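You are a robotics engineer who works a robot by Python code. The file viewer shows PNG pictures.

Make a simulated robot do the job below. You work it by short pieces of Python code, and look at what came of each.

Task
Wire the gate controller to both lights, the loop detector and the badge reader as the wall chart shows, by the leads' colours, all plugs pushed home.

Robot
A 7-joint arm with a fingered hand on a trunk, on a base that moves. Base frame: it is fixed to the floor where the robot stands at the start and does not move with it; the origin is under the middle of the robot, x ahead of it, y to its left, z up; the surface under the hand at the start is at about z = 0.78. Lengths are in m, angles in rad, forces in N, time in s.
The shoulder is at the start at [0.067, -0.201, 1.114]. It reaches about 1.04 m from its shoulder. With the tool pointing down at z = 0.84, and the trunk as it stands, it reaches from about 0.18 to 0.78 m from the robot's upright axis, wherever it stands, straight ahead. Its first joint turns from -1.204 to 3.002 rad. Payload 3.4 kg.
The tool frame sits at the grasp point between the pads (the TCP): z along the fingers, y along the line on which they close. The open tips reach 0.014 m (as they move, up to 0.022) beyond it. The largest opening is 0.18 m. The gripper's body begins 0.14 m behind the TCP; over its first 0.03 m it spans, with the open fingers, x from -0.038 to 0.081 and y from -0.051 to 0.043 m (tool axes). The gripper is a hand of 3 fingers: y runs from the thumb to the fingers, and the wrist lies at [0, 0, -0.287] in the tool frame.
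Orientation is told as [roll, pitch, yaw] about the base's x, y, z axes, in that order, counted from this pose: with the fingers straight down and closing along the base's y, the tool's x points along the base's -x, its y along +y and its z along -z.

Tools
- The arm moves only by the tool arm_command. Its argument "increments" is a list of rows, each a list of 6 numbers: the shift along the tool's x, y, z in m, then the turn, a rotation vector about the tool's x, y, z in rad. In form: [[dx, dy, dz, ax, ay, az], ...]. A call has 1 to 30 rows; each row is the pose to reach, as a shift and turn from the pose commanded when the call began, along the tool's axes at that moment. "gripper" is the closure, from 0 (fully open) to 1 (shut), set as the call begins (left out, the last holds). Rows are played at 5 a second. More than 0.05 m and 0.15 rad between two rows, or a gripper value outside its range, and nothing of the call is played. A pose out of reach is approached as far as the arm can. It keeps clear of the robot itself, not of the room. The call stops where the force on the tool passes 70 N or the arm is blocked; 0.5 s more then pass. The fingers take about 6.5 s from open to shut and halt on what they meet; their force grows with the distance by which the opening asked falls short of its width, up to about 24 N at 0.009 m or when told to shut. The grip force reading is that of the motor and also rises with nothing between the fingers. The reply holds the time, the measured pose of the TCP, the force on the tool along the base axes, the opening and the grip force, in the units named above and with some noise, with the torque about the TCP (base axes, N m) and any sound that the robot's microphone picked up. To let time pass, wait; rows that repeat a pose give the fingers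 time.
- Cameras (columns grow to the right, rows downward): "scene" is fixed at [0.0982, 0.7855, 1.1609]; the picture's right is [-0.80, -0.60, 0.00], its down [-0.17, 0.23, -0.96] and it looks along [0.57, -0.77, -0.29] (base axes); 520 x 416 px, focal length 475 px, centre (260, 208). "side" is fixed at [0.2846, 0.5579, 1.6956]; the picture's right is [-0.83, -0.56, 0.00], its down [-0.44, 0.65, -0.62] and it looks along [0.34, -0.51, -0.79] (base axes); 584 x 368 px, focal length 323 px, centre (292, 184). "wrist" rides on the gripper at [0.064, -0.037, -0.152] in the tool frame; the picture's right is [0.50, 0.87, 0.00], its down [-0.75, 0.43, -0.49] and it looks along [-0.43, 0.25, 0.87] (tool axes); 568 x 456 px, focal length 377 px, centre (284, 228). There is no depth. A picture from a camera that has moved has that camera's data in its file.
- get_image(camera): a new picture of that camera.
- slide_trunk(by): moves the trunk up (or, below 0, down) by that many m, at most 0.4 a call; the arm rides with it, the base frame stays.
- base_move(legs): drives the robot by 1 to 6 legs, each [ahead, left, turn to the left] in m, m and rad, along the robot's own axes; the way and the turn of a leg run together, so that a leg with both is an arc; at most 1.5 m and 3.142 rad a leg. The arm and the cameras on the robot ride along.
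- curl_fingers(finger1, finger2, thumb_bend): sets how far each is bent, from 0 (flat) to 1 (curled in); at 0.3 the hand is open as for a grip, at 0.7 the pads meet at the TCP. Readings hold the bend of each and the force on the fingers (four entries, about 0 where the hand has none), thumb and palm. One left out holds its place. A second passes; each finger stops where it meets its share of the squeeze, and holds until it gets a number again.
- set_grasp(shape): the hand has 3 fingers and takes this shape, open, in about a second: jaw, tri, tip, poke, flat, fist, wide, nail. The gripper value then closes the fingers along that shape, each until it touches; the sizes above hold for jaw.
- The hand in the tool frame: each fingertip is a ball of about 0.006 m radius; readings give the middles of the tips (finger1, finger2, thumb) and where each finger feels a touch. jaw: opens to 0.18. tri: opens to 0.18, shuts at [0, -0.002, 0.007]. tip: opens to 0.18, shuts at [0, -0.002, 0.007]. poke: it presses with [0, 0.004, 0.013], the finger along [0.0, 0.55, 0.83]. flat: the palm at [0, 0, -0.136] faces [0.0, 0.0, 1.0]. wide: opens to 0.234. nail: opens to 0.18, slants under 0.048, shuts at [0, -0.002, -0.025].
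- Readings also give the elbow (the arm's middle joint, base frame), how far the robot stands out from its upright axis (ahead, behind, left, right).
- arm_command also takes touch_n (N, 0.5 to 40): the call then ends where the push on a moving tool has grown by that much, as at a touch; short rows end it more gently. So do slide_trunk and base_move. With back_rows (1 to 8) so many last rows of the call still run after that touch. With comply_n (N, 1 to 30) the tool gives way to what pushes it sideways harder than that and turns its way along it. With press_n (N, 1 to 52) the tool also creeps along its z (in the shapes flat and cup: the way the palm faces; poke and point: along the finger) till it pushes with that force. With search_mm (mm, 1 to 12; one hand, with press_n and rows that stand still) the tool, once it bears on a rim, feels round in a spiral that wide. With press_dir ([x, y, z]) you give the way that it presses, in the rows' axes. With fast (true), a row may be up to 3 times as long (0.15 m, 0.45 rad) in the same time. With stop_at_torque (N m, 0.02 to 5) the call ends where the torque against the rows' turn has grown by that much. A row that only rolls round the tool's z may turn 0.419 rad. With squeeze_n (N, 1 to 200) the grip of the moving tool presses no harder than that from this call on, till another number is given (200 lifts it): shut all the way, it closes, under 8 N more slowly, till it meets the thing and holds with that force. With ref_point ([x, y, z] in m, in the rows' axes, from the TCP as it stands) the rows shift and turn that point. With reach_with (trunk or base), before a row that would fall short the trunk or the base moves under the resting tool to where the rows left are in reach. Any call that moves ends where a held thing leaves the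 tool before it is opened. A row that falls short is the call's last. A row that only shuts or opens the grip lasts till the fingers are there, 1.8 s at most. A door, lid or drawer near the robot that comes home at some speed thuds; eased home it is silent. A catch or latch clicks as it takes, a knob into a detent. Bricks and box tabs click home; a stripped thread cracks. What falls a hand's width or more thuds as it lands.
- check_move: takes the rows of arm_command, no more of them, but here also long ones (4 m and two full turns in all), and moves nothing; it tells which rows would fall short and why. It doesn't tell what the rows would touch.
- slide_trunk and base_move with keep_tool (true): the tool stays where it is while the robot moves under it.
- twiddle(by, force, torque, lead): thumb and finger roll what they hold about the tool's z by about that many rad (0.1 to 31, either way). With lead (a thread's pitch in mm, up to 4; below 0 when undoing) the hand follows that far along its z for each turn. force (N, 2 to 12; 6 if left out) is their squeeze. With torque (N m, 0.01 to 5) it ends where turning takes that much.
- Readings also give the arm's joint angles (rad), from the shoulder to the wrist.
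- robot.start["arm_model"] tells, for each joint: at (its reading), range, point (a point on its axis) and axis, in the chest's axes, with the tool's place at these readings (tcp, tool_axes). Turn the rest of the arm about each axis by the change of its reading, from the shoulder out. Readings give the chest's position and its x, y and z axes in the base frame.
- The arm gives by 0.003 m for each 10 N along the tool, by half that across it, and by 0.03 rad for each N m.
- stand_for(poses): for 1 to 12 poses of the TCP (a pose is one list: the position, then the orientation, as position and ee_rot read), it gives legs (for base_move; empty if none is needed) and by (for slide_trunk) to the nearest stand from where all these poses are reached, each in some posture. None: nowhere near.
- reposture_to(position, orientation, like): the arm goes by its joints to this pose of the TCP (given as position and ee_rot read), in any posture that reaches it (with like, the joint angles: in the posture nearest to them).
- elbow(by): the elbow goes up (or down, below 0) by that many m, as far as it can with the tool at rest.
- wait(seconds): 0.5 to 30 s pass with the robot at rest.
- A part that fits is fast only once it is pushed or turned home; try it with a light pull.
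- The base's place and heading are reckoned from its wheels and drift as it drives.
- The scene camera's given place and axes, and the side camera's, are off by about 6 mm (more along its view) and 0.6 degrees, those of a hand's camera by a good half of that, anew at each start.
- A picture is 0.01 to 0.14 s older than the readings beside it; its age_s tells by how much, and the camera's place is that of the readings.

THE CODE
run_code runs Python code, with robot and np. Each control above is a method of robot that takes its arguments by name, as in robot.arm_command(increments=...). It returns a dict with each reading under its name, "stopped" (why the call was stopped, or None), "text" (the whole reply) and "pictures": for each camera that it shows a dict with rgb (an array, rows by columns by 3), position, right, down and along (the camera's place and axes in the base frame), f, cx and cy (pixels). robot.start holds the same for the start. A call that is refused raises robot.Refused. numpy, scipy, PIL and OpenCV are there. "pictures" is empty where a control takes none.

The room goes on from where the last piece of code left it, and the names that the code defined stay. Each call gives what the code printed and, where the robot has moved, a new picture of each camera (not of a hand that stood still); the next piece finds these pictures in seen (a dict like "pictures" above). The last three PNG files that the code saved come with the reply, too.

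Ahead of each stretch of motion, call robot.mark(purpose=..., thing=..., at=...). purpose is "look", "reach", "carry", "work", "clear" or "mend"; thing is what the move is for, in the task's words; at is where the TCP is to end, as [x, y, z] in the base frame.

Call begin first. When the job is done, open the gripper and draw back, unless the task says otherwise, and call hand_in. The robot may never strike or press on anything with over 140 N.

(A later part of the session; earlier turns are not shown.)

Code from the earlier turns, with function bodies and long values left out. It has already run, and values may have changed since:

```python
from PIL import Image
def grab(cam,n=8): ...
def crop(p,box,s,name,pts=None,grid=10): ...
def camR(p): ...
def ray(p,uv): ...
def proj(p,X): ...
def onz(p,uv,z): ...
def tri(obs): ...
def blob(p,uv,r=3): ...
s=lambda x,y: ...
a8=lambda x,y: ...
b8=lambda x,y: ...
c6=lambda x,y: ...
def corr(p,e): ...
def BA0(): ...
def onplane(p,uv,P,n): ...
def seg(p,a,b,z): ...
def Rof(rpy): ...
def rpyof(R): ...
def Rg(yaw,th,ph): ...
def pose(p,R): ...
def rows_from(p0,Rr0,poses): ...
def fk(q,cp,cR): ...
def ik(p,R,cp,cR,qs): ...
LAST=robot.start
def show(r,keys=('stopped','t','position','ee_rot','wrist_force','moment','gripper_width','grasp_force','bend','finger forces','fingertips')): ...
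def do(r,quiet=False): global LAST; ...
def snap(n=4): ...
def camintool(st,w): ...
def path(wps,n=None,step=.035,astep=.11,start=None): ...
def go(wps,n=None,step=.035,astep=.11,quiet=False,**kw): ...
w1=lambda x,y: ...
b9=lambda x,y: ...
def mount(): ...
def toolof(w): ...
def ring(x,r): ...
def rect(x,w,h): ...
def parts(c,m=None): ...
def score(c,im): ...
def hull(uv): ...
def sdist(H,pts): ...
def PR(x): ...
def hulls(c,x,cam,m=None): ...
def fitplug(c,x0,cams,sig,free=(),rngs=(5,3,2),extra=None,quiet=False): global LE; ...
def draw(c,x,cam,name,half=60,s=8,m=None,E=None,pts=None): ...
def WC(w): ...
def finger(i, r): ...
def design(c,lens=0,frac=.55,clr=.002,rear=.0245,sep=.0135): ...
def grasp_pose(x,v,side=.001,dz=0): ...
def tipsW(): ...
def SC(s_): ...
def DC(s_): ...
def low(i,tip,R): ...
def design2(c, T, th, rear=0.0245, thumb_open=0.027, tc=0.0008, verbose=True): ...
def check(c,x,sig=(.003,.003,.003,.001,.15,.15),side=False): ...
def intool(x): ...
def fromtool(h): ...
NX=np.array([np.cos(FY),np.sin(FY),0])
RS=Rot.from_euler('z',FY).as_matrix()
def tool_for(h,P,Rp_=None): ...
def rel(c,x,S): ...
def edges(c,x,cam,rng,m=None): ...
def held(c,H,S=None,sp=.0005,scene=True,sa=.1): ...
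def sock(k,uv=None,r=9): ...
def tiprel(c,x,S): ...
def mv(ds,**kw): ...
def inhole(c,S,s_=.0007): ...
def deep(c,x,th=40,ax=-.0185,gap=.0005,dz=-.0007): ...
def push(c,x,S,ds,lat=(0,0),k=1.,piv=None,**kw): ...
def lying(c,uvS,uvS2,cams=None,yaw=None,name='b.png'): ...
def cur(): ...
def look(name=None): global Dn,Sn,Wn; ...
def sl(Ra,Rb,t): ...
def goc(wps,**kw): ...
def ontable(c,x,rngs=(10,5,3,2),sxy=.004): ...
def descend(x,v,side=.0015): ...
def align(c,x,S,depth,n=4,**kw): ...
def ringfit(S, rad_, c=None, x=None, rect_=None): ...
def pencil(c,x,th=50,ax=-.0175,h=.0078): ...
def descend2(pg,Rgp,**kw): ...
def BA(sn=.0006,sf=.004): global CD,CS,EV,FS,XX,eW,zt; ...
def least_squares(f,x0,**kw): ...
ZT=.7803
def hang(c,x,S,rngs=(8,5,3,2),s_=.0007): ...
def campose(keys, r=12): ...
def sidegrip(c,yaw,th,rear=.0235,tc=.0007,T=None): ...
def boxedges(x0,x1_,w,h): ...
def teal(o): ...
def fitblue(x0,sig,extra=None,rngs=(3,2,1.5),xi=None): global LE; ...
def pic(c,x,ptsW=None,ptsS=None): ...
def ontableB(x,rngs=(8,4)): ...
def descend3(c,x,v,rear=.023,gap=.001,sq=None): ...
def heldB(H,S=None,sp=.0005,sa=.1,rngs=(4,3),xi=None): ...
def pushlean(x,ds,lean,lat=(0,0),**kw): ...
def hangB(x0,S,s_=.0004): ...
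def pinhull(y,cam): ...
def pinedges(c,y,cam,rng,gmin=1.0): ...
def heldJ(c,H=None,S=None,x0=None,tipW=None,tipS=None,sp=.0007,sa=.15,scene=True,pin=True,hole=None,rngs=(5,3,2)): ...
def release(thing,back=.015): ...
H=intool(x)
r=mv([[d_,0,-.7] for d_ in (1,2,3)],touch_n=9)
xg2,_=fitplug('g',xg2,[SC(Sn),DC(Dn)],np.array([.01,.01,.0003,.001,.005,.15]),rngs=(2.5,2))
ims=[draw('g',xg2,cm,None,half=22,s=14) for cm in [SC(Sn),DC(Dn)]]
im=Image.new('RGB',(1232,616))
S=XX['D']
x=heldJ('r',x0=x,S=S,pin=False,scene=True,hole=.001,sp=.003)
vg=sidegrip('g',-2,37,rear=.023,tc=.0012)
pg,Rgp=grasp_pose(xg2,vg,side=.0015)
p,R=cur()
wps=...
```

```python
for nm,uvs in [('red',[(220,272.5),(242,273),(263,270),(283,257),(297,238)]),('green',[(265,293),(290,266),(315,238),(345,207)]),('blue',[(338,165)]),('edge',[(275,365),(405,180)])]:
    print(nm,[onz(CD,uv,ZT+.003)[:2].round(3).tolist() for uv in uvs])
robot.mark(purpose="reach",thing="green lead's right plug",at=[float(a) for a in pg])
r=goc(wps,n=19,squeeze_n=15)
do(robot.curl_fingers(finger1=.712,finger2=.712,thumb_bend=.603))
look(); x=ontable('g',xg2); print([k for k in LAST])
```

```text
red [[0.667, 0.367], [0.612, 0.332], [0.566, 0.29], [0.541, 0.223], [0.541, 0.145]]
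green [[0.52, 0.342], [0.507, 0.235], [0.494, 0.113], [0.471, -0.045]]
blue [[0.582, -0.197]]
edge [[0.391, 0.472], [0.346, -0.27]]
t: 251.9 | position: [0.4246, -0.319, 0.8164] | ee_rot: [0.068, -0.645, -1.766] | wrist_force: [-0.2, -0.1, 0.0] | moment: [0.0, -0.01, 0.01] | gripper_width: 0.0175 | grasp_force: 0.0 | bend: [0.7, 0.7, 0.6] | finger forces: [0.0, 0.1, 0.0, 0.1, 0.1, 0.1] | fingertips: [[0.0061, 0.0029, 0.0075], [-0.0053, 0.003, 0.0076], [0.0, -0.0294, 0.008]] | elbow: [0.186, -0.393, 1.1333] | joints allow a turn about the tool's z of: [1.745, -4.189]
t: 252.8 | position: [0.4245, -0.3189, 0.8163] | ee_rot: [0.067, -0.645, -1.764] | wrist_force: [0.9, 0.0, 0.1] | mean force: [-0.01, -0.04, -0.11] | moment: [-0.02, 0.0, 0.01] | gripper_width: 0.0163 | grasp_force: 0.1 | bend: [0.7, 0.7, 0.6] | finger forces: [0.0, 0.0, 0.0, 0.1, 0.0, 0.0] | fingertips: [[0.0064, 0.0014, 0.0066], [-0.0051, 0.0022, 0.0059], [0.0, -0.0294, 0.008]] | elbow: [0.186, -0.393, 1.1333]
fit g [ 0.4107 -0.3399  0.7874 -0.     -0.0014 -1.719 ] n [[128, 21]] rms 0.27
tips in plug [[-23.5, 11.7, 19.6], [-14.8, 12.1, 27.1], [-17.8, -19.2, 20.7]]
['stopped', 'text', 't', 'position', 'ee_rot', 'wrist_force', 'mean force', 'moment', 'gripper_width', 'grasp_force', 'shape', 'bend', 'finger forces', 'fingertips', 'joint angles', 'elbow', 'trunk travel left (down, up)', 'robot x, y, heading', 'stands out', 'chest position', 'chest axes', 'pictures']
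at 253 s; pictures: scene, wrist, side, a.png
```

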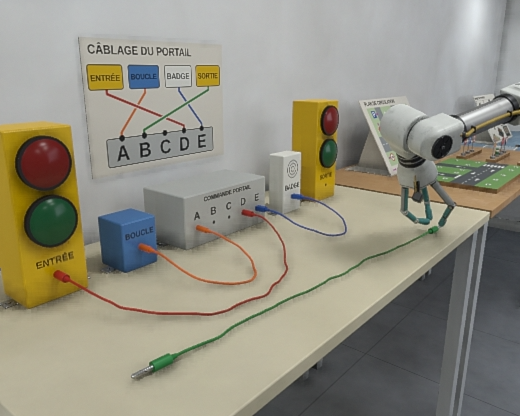

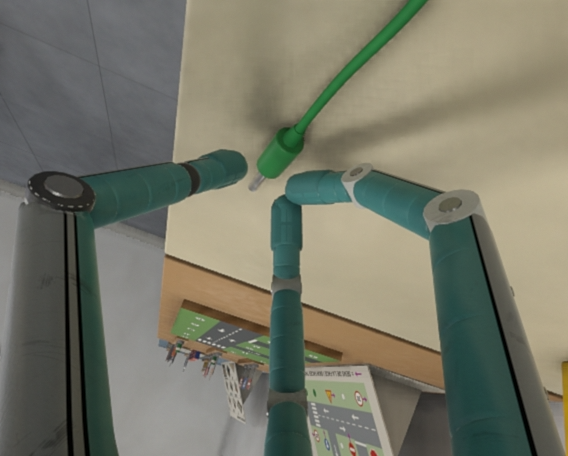

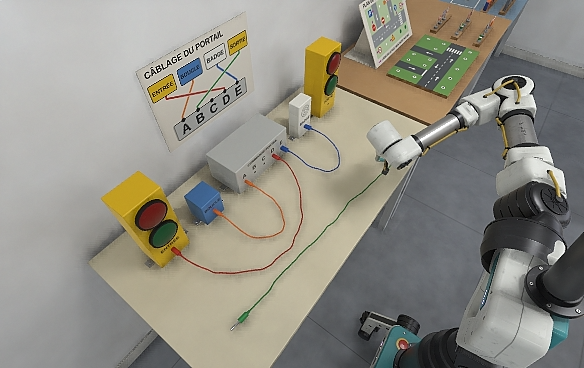

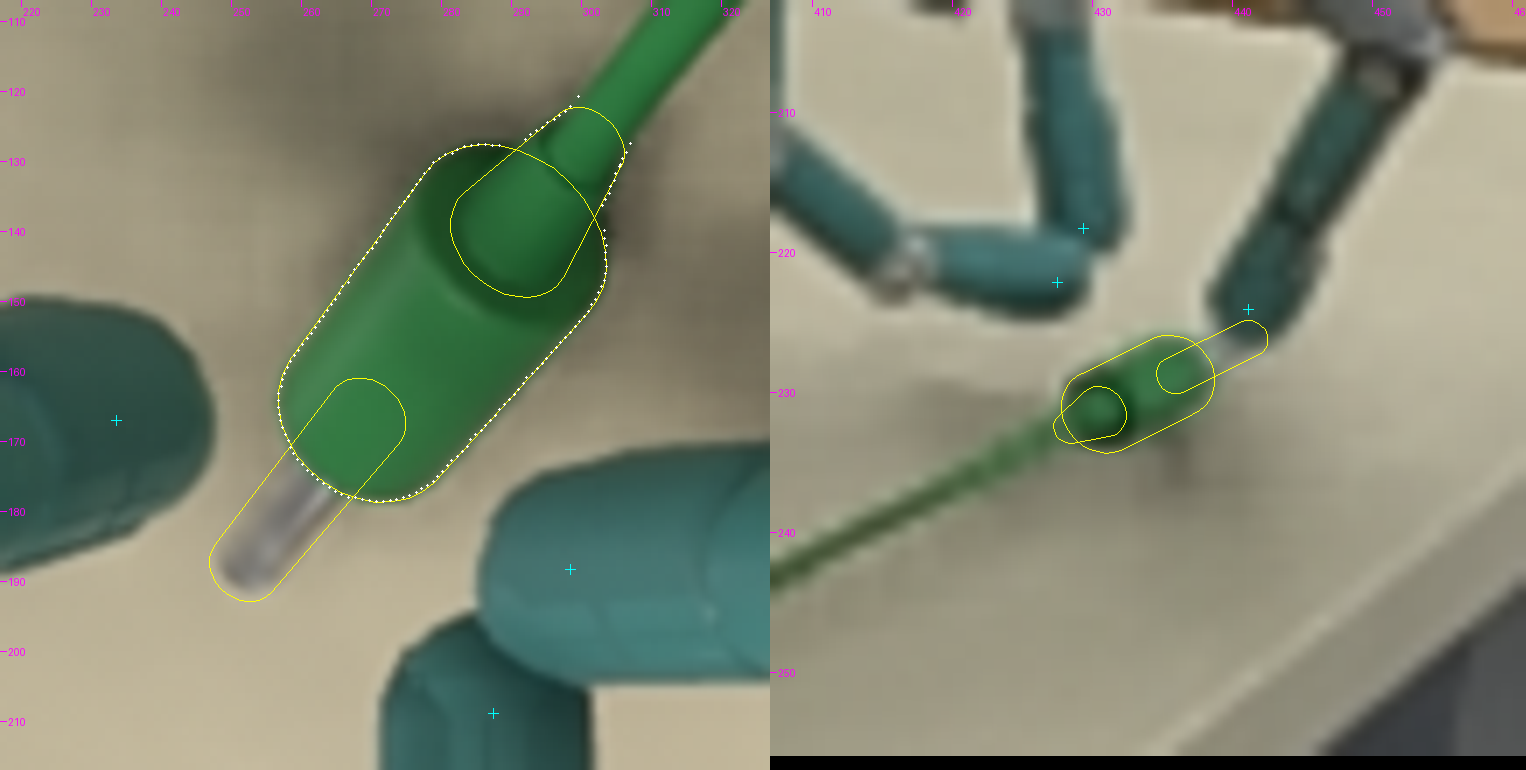

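```python
descend3('g',x,vg,sq=15,gap=0,rear=.0235)
look(); x=ontable('g',x)
t_=((tipsW()-x[:3])@PR(x)*1000)
if -26.2<t_[0,0]<-21 and t_[0,2]<2 and t_[0,1]<16:
    if LAST['finger forces'][4]>1.5: mv([[0,0,.7]])
    do(robot.curl_fingers(thumb_bend=.76))
    look(); x=heldJ('g',x0=x+np.r_[PR(x)[:,1]*.003,0,0,0],sp=.001,rngs=(7,4,2),scene=False)
```

```text
t: 255.3 | position: [0.4261, -0.3199, 0.7956] | ee_rot: [0.065, -0.646, -1.802] | wrist_force: [-0.2, -0.3, 2.2] | moment: [0.0, 0.05, 0.0] | gripper_width: 0.016 | grasp_force: 1.0 | bend: [0.7, 0.7, 0.6] | finger forces: [0.0, 0.0, 0.1, 0.1, 2.3, 0.0] | fingertips: [[0.0064, 0.0014, 0.0066], [-0.0051, 0.0022, 0.0059], [0.0, -0.0292, 0.0067]] | touch: [-, -, [0.0035, -0.0305, 0.0143]] | elbow: [0.1936, -0.391, 1.1297] | joints allow a turn about the tool's z of: [1.745, -4.189]
tcp-pg [ 0.527   0.254  -2.3022]
fit g [ 0.4107 -0.3399  0.7877 -0.     -0.0022 -1.7231] n [[100, 14]] rms 0.29
tips in plug [[-23.9, 13.7, -1.7], [-15.2, 13.7, 5.8], [-20.0, -17.3, 0.5]]
t: 256.3 | position: [0.4243, -0.3203, 0.7953] | ee_rot: [0.062, -0.645, -1.8] | wrist_force: [-1.0, 0.7, 1.2] | moment: [0.01, 0.09, 0.0] | gripper_width: 0.0158 | grasp_force: 1.3 | bend: [0.7, 0.7, 0.61] | finger forces: [0.0, 0.0, 0.0, 0.1, 2.3, 0.0] | fingertips: [[0.0048, 0.002, 0.0059], [-0.0051, 0.0022, 0.0059], [0.0003, -0.0274, 0.0078]] | touch: [-, -, [0.0038, -0.0309, 0.0147]] | elbow: [0.1938, -0.3931, 1.1261] | joints allow a turn about the tool's z of: [1.745, -4.189]
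moved mm [-0.97 -0.65  0.72] rot deg [ 0.05  0.15 -0.01]
t: 257.6 | position: [0.4246, -0.3206, 0.7948] | ee_rot: [0.065, -0.644, -1.8] | wrist_force: [0.4, -0.6, 0.2] | mean force: [-0.34, 0.05, 0.28] | moment: [-0.01, 0.0, -0.01] | gripper_width: 0.0076 | grasp_force: 12.6 | bend: [0.7, 0.7, 0.63] | finger forces: [7.6, 6.7, 0.0, 0.0, 10.9, 0.1] | fingertips: [[0.0048, 0.002, 0.0059], [-0.0051, 0.0022, 0.0059], [-0.0005, -0.0197, 0.0072]] | touch: [[0.0039, -0.0013, 0.0055], [-0.0035, -0.001, 0.0103], [0.0, -0.0165, 0.0073]] | elbow: [0.1938, -0.3931, 1.1261]
[ 0.4115 -0.3395  0.7879 -0.      0.0198 -1.7351] pin pts 25 in tool [-0.0133 -0.0098  0.0181] [-0.7859  0.0253  0.6179] lean 38.2
tips in plug [[-21.5, 12.4, -1.0], [-13.7, 12.1, 5.2], [-17.0, -9.5, 0.2]]
at 258 s; pictures: scene, wrist, side, a.png
```

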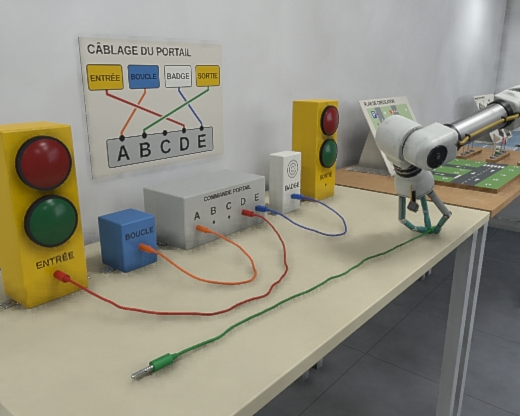

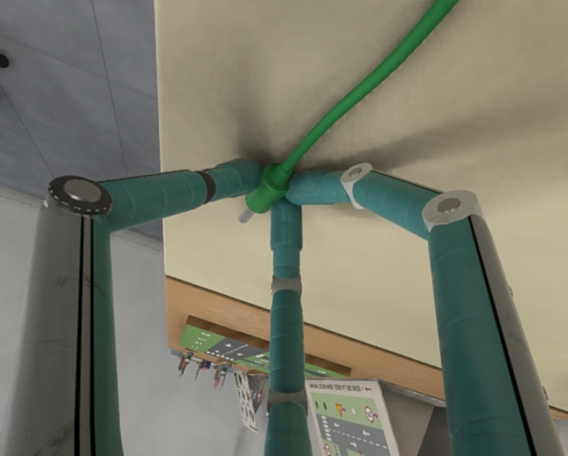

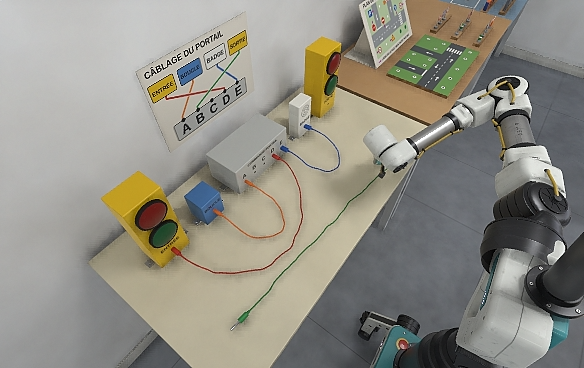

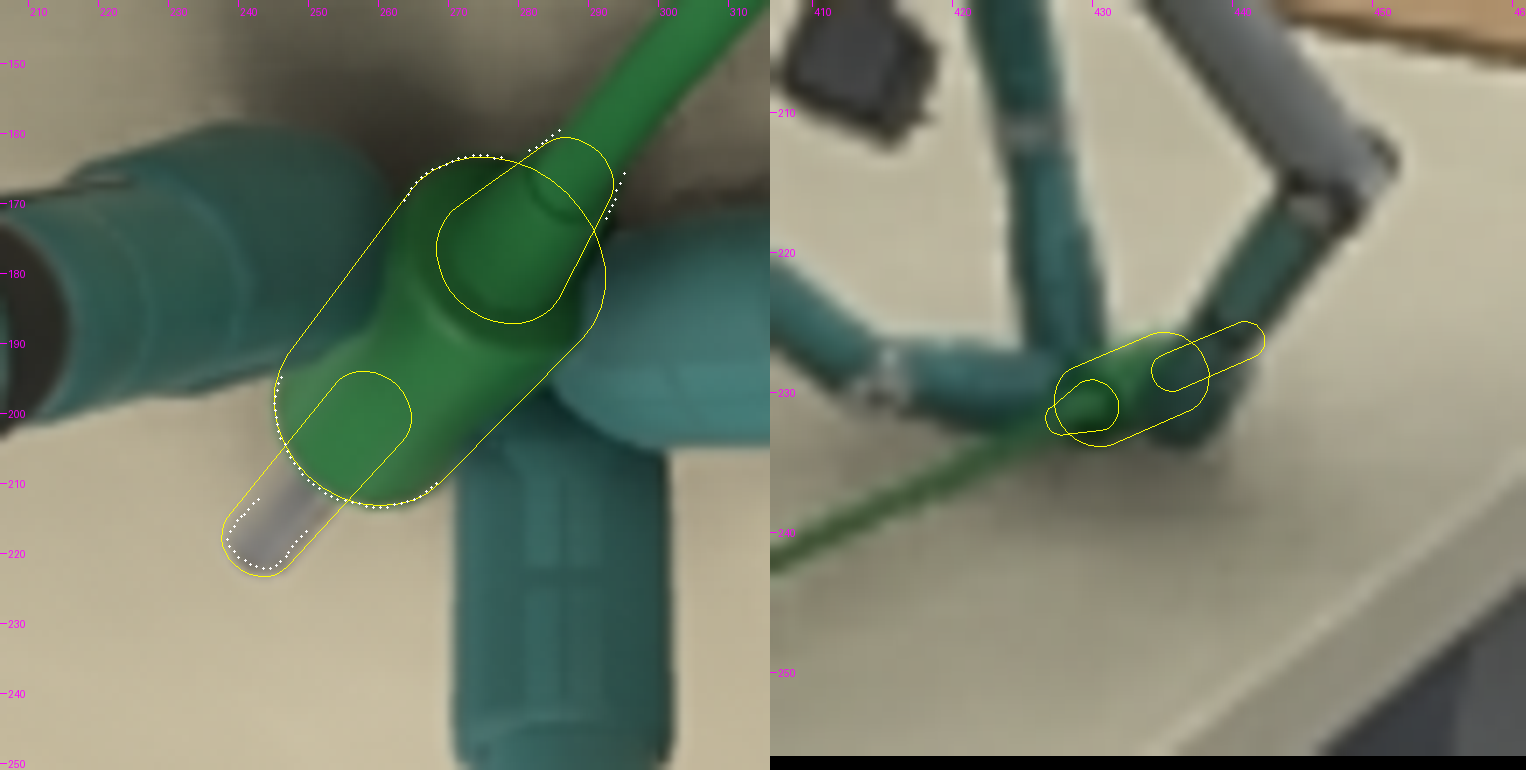

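```python
x[:3]=onz(WC(Wn),proj(WC(Wn),x[:3]),.7874); H=intool(x); print(H[0]); p,R=cur(); pE,RE=tool_for(H,XX['SOR']-NX*.055)
robot.mark(purpose="carry",thing="green lead's plug to the SORTIE light's socket",at=[float(a) for a in pE])
r=goc([(p+[0,0,.007],R),(p+[0,-.008,.022],sl(R,RE,.02)),(np.array([.445,-.39,.836]),sl(R,RE,.33)),(np.array([.53,-.44,.84]),sl(R,RE,.72)),(pE-NX*.05+[0,-.003,.003],sl(R,RE,.98)),(pE,RE)],n=20)
look(); S,uv=sock('SOR',r=10); x=heldJ('g',H,S,pin=False,scene=False)
crop(Wn,(215,190,275,250),14,'b.png',pts=[uv])
```

```text
[-0.0137 -0.0097  0.019 ]
t: 262.3 | position: [0.6978, -0.4288, 0.8332] | ee_rot: [0.065, -0.662, -0.118] | wrist_force: [0.4, -0.8, 0.1] | moment: [0.05, -0.03, 0.02] | gripper_width: 0.0076 | grasp_force: 13.2 | bend: [0.7, 0.71, 0.63] | finger forces: [7.9, 6.9, 0.0, 0.1, 11.2, 0.0] | fingertips: [[0.0051, 0.0002, 0.0054], [-0.0057, 0.0003, 0.0054], [-0.0004, -0.0213, 0.0064]] | touch: [[0.0041, -0.0025, 0.006], [-0.004, -0.002, 0.0103], [0.0001, -0.017, 0.0076]] | elbow: [0.1526, -0.406, 1.1245] | joints allow a turn about the tool's z of: [4.014, -1.745]
SOR pred [231.3707 229.0689] seen [236.8737 231.4333] [ 0.7726 -0.4403  0.8245] d [-0.    3.82  0.03]
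[ 0.7192 -0.4407  0.8243 -0.0022  0.0215 -0.0629] pin pts 0 in tool [-0.0135 -0.0101  0.0197] [-0.7737  0.0148  0.6334] lean 39.3
tips in plug [[-23.2, 10.7, -0.2], [-14.9, 10.3, 6.7], [-18.7, -11.0, 1.5]]
tip rel socket mm [-23.28  -3.58  -0.84] front [-53.28  -3.32  -0.2 ] roll,pitch,yaw err deg [-0.1  1.2 -0.5]
at 262 s; pictures: scene, wrist, side, a.png, b.png
```

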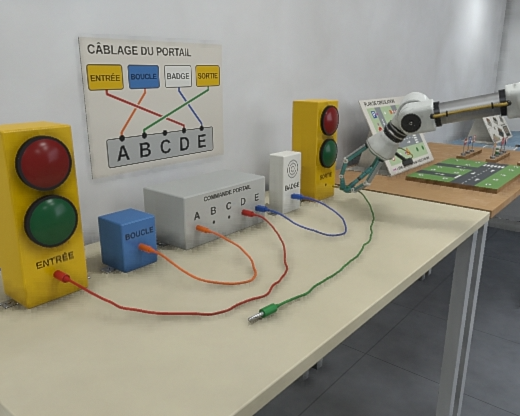

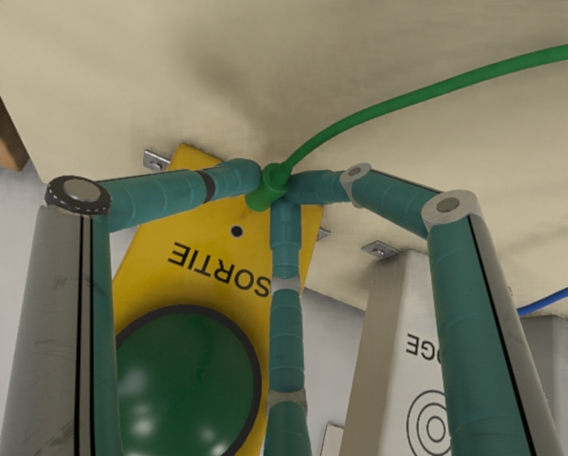

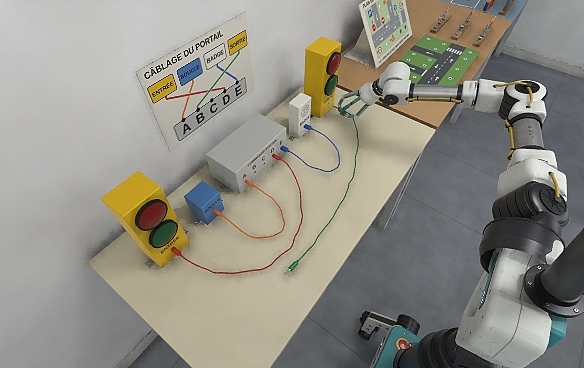

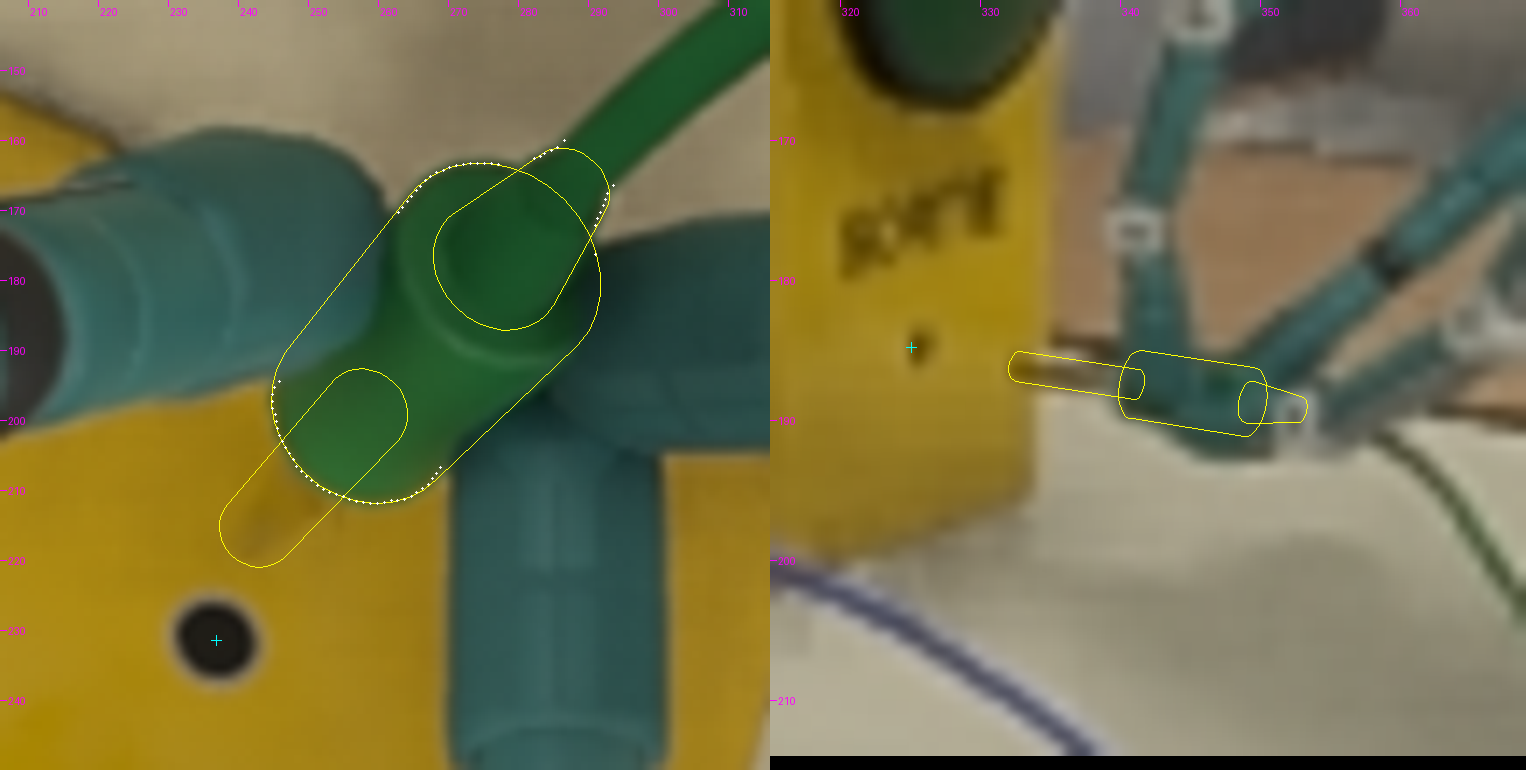

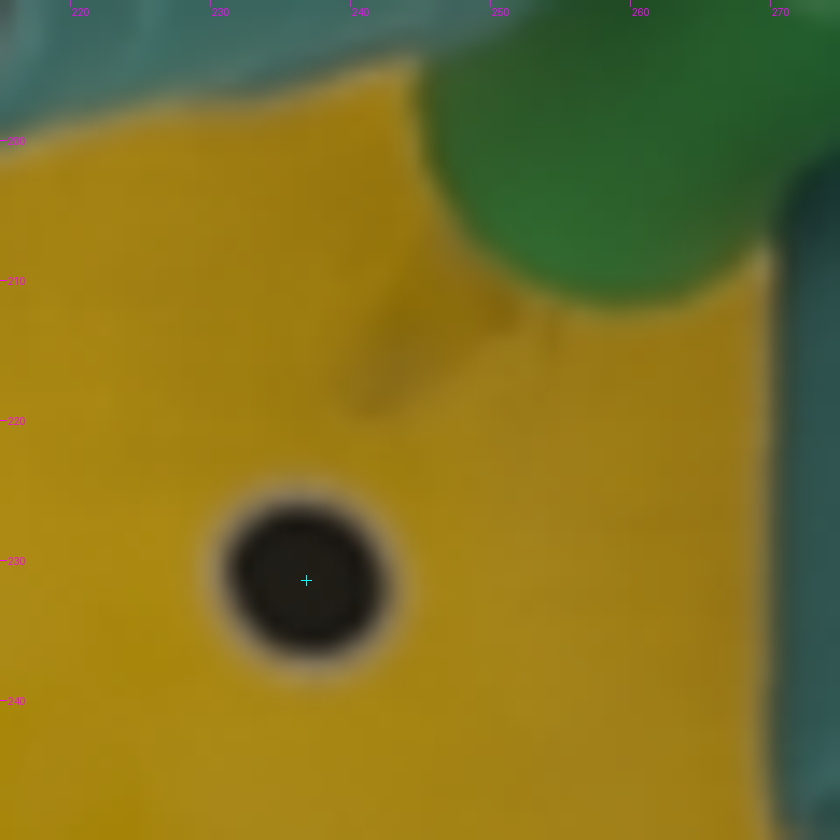

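```python
S=onplane(WC(Wn),uv,XX['SOR']-NX*.0012,NX); XX['SOR']=S.copy(); tw=(243.2,215.2); x=heldJ('g',H,S,tipW=tw,scene=False); H=intool(x)
robot.mark(purpose="work",thing="push the green plug into the SORTIE light's socket",at=[float(a) for a in tool_for(H,S)[0]])
align('g',x,S,-.0045,n=3)
look(); x=heldJ('g',H,S,tipW=tw,scene=False); S=ringfit(S,.0037,'g',x); rel('g',x,S)
crop(Wn,(215,190,275,250),14,'b.png',pts=[proj(WC(Wn),S),tw])
```

```text
[ 0.7196 -0.4407  0.8242 -0.0022  0.0084 -0.0673] pin pts 0 in tool [-0.0137 -0.0101  0.02  ] [-0.7821  0.0111  0.6231] lean 38.5
tips in plug [[-23.6, 10.5, 0.2], [-15.2, 10.2, 6.9], [-19.0, -11.1, 1.8]]
tip rel socket mm [-21.73  -3.5   -1.  ] front [-51.73  -3.1   -0.74] roll,pitch,yaw err deg [-0.1  0.5 -0.8]
t: 264.1 | position: [0.7146, -0.4255, 0.8324] | ee_rot: [0.064, -0.677, -0.104] | wrist_force: [-0.9, 0.2, 0.4] | moment: [0.0, 0.0, 0.03] | gripper_width: 0.0076 | grasp_force: 13.3 | bend: [0.7, 0.71, 0.63] | finger forces: [7.8, 6.9, 0.0, 0.1, 11.3, 0.0] | fingertips: [[0.0051, 0.0002, 0.0054], [-0.0057, 0.0003, 0.0054], [-0.0004, -0.0213, 0.0064]] | touch: [[0.0037, -0.0019, 0.0065], [-0.0042, -0.0021, 0.0095], [0.0004, -0.0166, 0.0077]] | elbow: [0.1674, -0.4038, 1.1285] | joints allow a turn about the tool's z of: [4.189, -1.745]
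[ 0.7371 -0.4371  0.8243 -0.0031 -0.0077 -0.0531] pin pts 0 in tool [-0.0138 -0.0101  0.0202] [-0.7836  0.0115  0.6212] lean 38.4
tips in plug [[-23.8, 10.5, 0.4], [-15.4, 10.2, 7.1], [-19.1, -11.1, 1.9]]
tip rel socket mm [-4.39  1.49 -0.49] front [-34.38   1.46  -0.72] roll,pitch,yaw err deg [-0.2 -0.4  0.1]
ring n 23 rms 0.16159497979658546 mean 0.08188272320404466 [ 0.7714 -0.4404  0.8241]
tip rel socket mm [-4.39  1.44  0.38] front [-34.38   1.41   0.15] roll,pitch,yaw err deg [-0.2 -0.4  0.1]
at 264 s; pictures: scene, wrist, side, a.png, b.png
```

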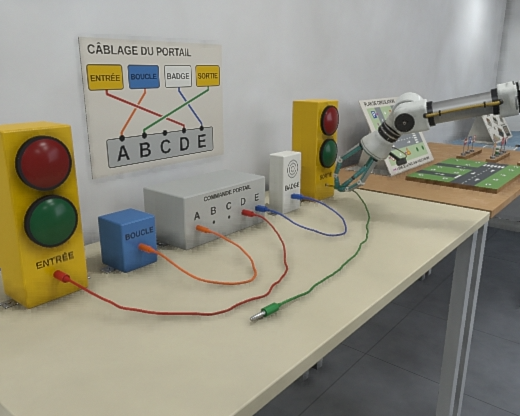

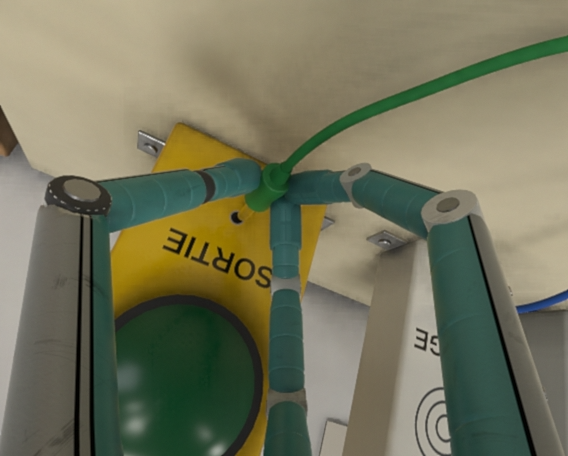

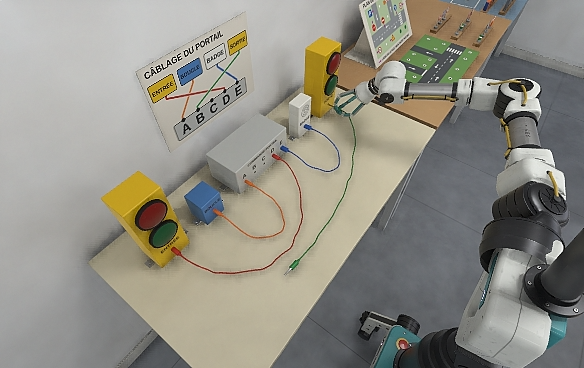

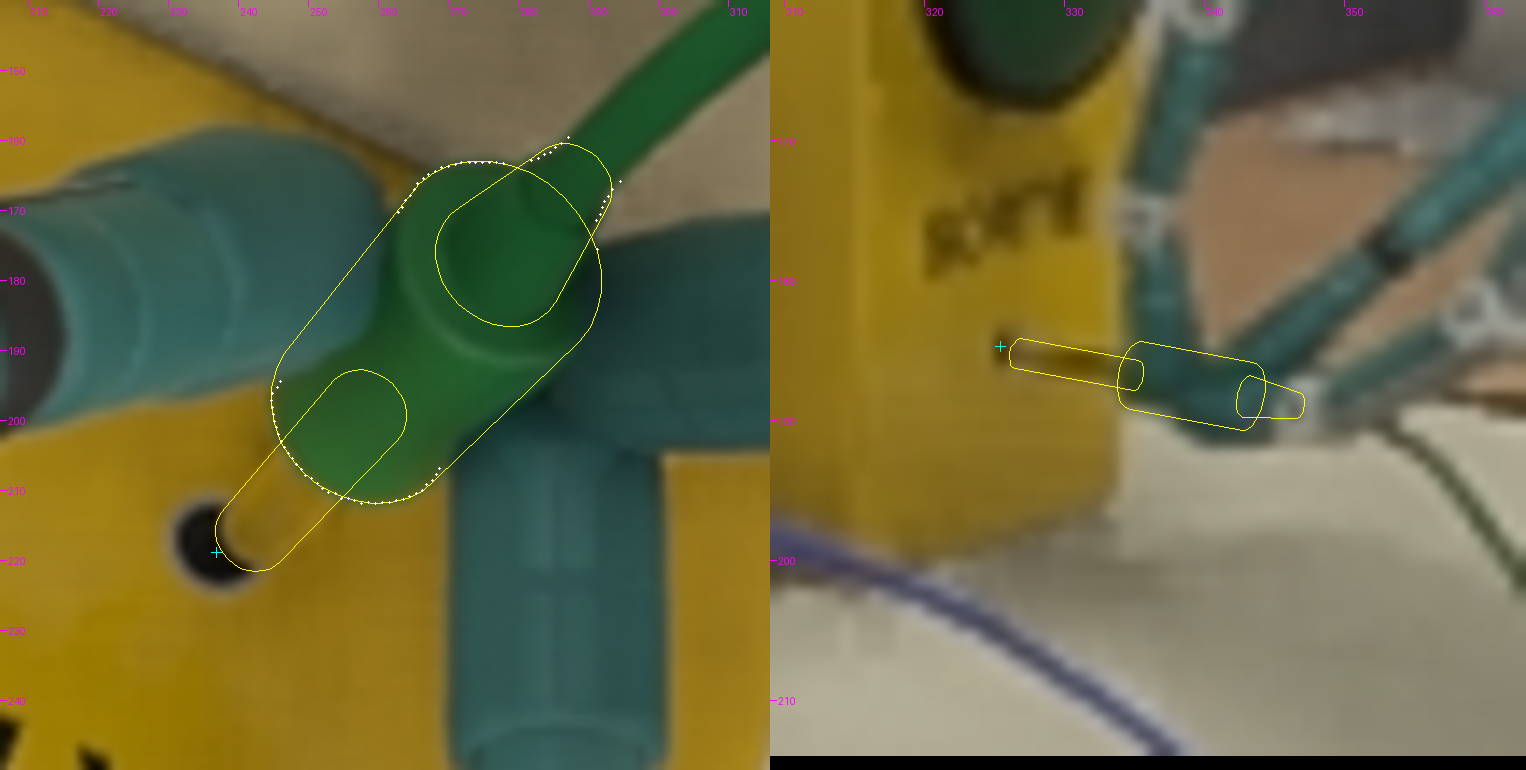

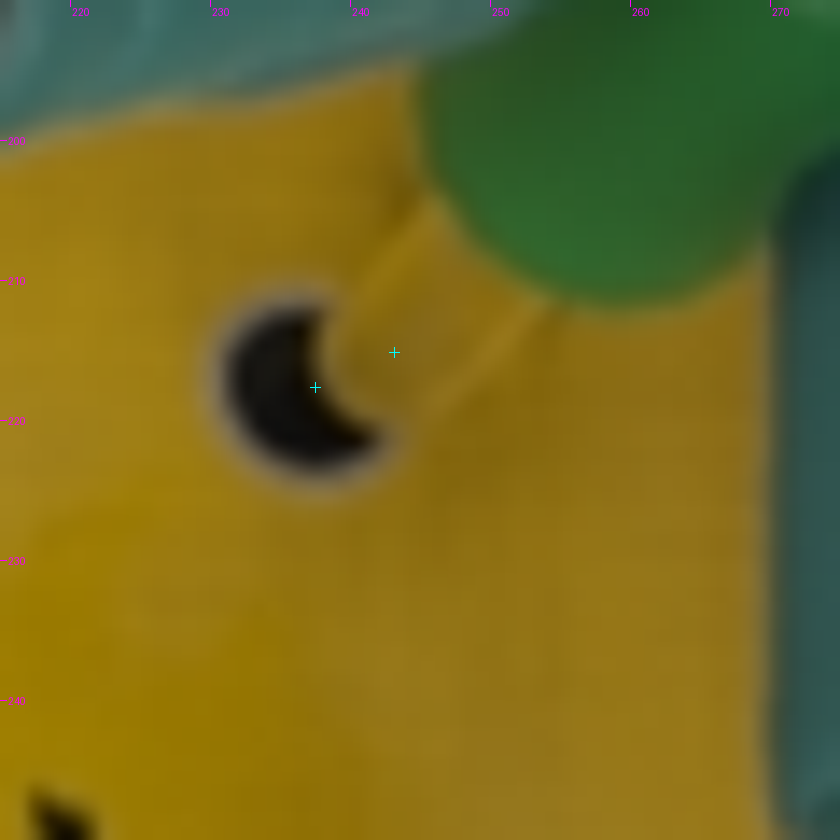

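```python
H=intool(x); mv([[d_,-1.45,-.25+min(1.,max(0,d_-8)*.08)] for d_ in (.8,2.2,3.6,5,6.5,8.5,11,13.5,16,18.5,21,23,25)],touch_n=7)
look(); x=heldJ('g',H,S,pin=False,scene=False,hole=.001)
crop(Wn,(215,190,275,250),14,'b.png',pts=[proj(WC(Wn),S)]); crop(Sn,(305,130,375,200),12,'c.png')
```

```text
t: 267.0 | position: [0.7363, -0.4296, 0.833] | ee_rot: [0.066, -0.674, -0.107] | wrist_force: [-6.8, 0.8, 0.4] | moment: [0.03, 0.05, -0.06] | gripper_width: 0.0075 | grasp_force: 14.5 | bend: [0.7, 0.71, 0.63] | finger forces: [8.5, 7.9, 0.0, 0.1, 11.8, 0.0] | fingertips: [[0.0055, 0.0003, 0.0054], [-0.004, 0.0002, 0.006], [-0.0004, -0.0213, 0.0064]] | touch: [[0.0037, -0.0028, 0.0069], [-0.0029, -0.0016, 0.0105], [0.0004, -0.0183, 0.0069]] | elbow: [0.1958, -0.3952, 1.1316] | joints allow a turn about the tool's z of: [4.189, -1.745]
moved mm [22.11 -2.48  1.06] rot deg [ 0.09  0.18 -0.1 ]
[ 0.759  -0.4409  0.8247 -0.0017 -0.015  -0.048 ] pin pts 0 in tool [-0.0134 -0.0102  0.0206] [-0.7897  0.0188  0.6131] lean 37.8
tips in plug [[-24.1, 10.9, 0.9], [-16.2, 10.4, 6.3], [-19.2, -10.9, 2.7]]
tip rel socket mm [17.68 -1.    1.03] front [-12.31  -1.19   0.58] roll,pitch,yaw err deg [-0.1 -0.9  0.3]
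at 267 s; pictures: scene, wrist, side, a.png, b.png, c.png
```

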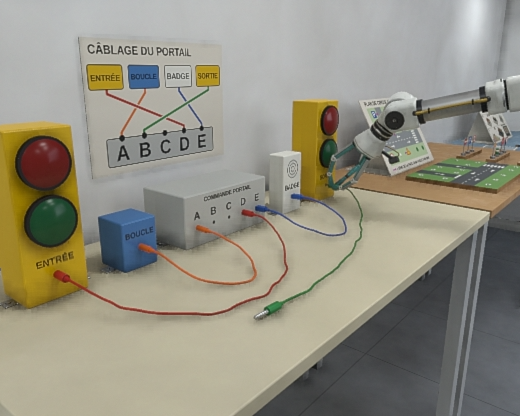

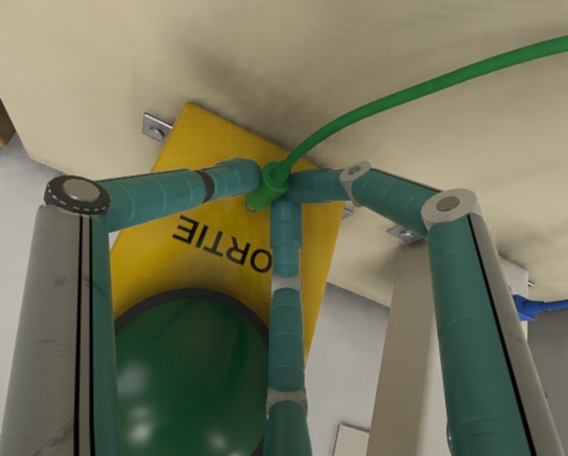

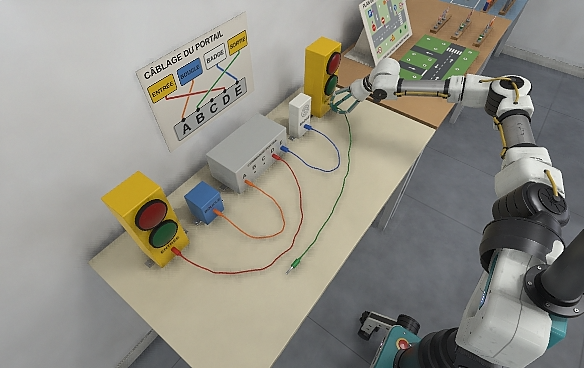

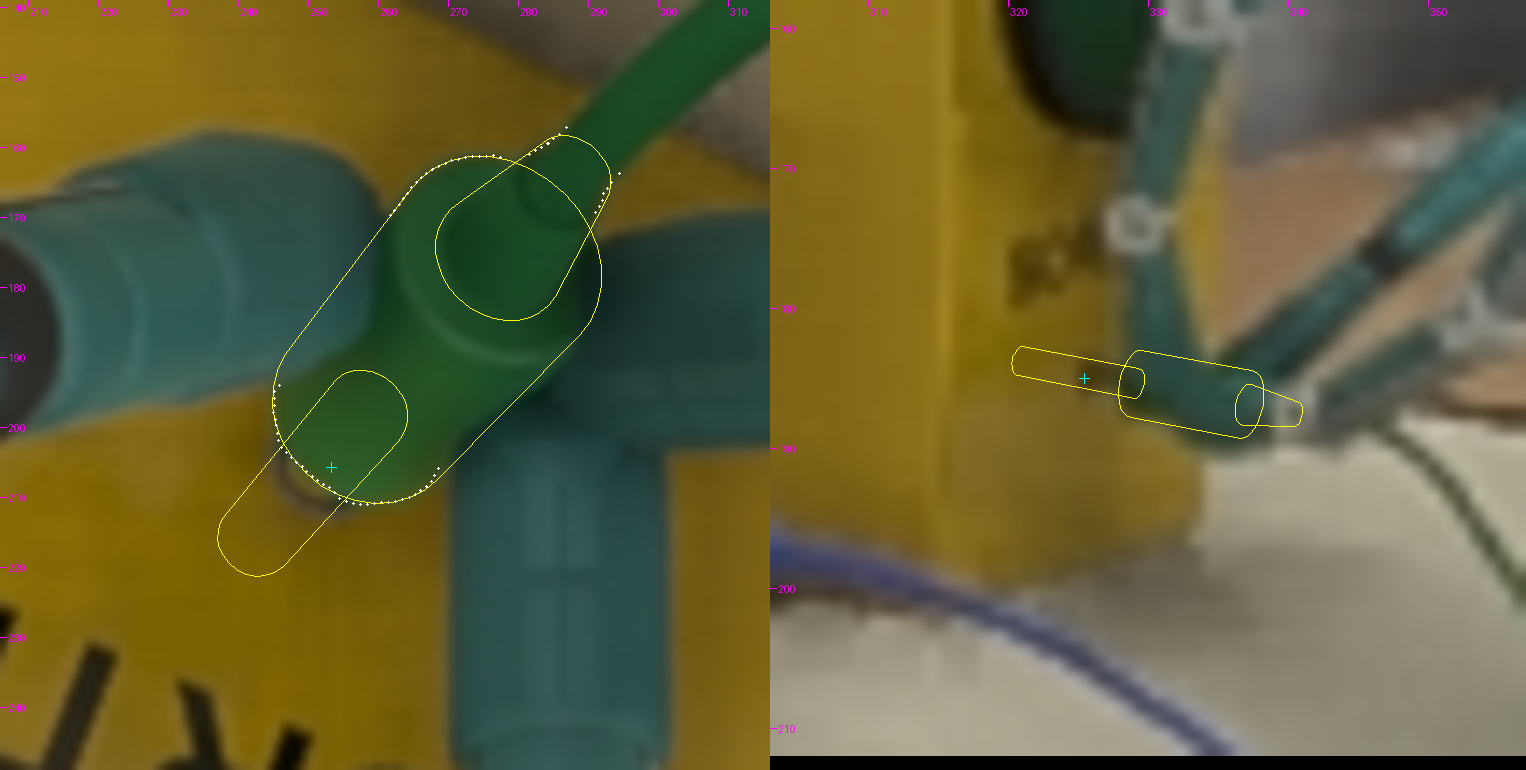

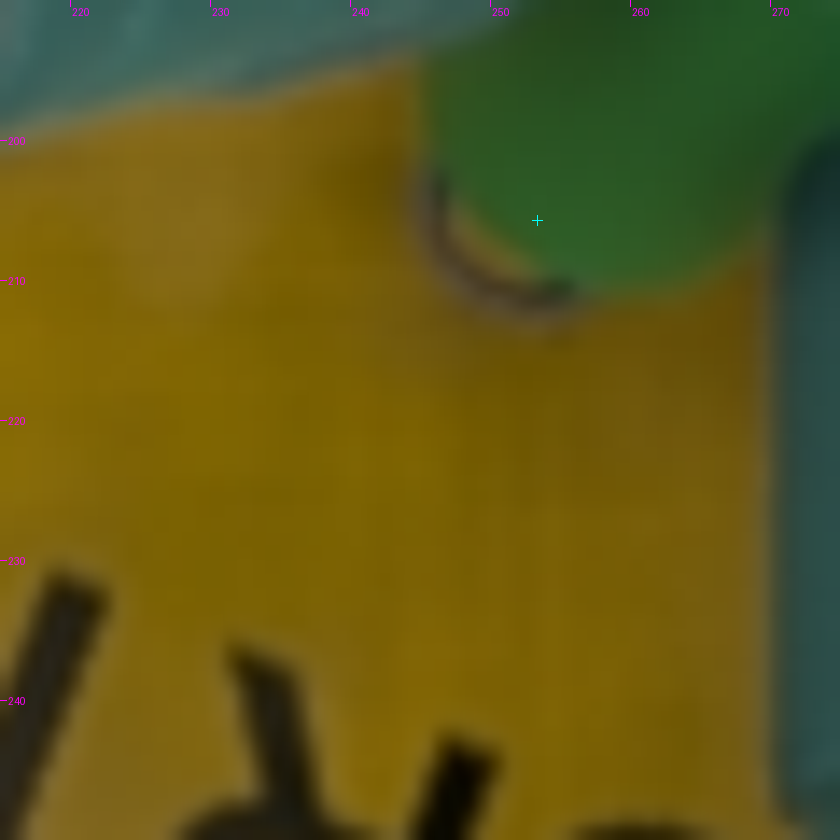

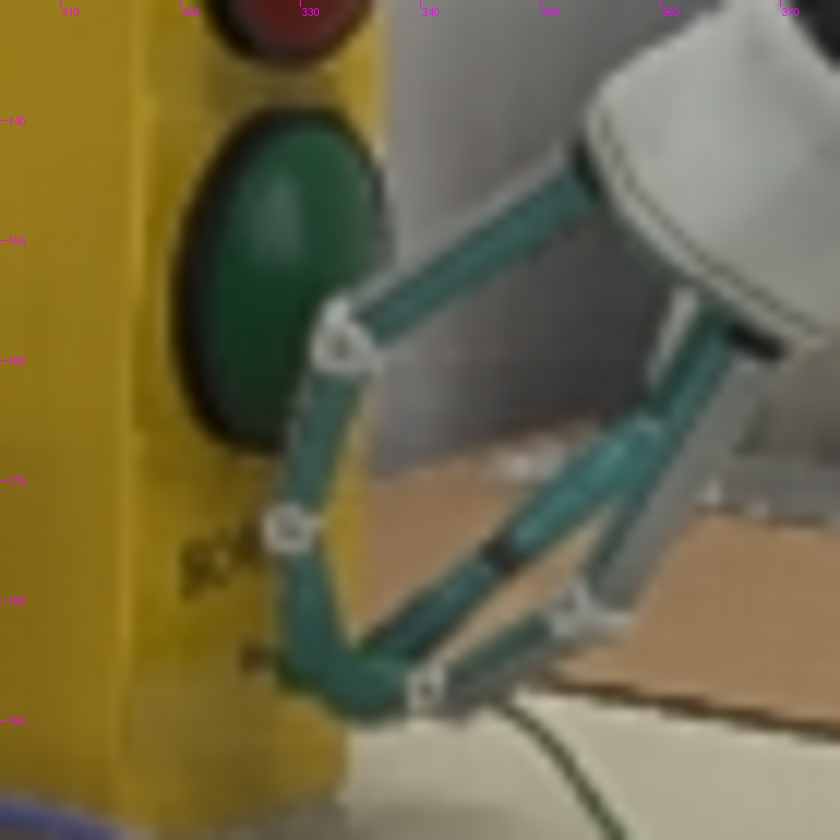

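```python
S=S+RS@[0,-.0003,.0002]; H=intool(x); pushlean(x,[.5,2,4,6,8,10],1.2,lat=(.3,.2),squeeze_n=21,touch_n=9)
look(); x=heldJ('g',H,S,pin=False,scene=False,hole=.001,sp=.0015); crop(Sn,(305,130,375,200),12,'c.png')
```

```text
t: 268.7 | position: [0.7431, -0.4292, 0.8336] | ee_rot: [0.064, -0.682, -0.108] | wrist_force: [-12.9, 2.7, 1.0] | moment: [-0.01, 0.11, -0.15] | gripper_width: 0.0082 | grasp_force: 14.7 | bend: [0.7, 0.72, 0.63] | finger forces: [9.1, 8.5, 0.0, 0.0, 11.7, 0.1] | fingertips: [[0.0083, 0.0004, 0.0078], [-0.001, 0.0012, 0.0054], [-0.0004, -0.0213, 0.0064]] | touch: [[0.0066, -0.0024, 0.0057], [0.0011, -0.0025, 0.0095], [0.0012, -0.0181, 0.0064]] | elbow: [0.1987, -0.3918, 1.1322] | joints allow a turn about the tool's z of: [4.189, -1.745]
moved mm [6.2  0.22 0.25]
[ 0.7631 -0.4408  0.8235 -0.0018 -0.0543 -0.0513] pin pts 0 in tool [-0.0107 -0.0101  0.0204] [-0.8079  0.0182  0.589 ] lean 36.1
tips in plug [[-22.6, 11.0, -0.4], [-16.5, 11.3, 7.0], [-16.8, -11.1, 4.7]]
tip rel socket mm [21.69 -0.47  0.86] front [-8.27 -0.55 -0.77] roll,pitch,yaw err deg [-0.1 -3.1  0.2]
at 269 s; pictures: scene, wrist, side, a.png, c.png
```

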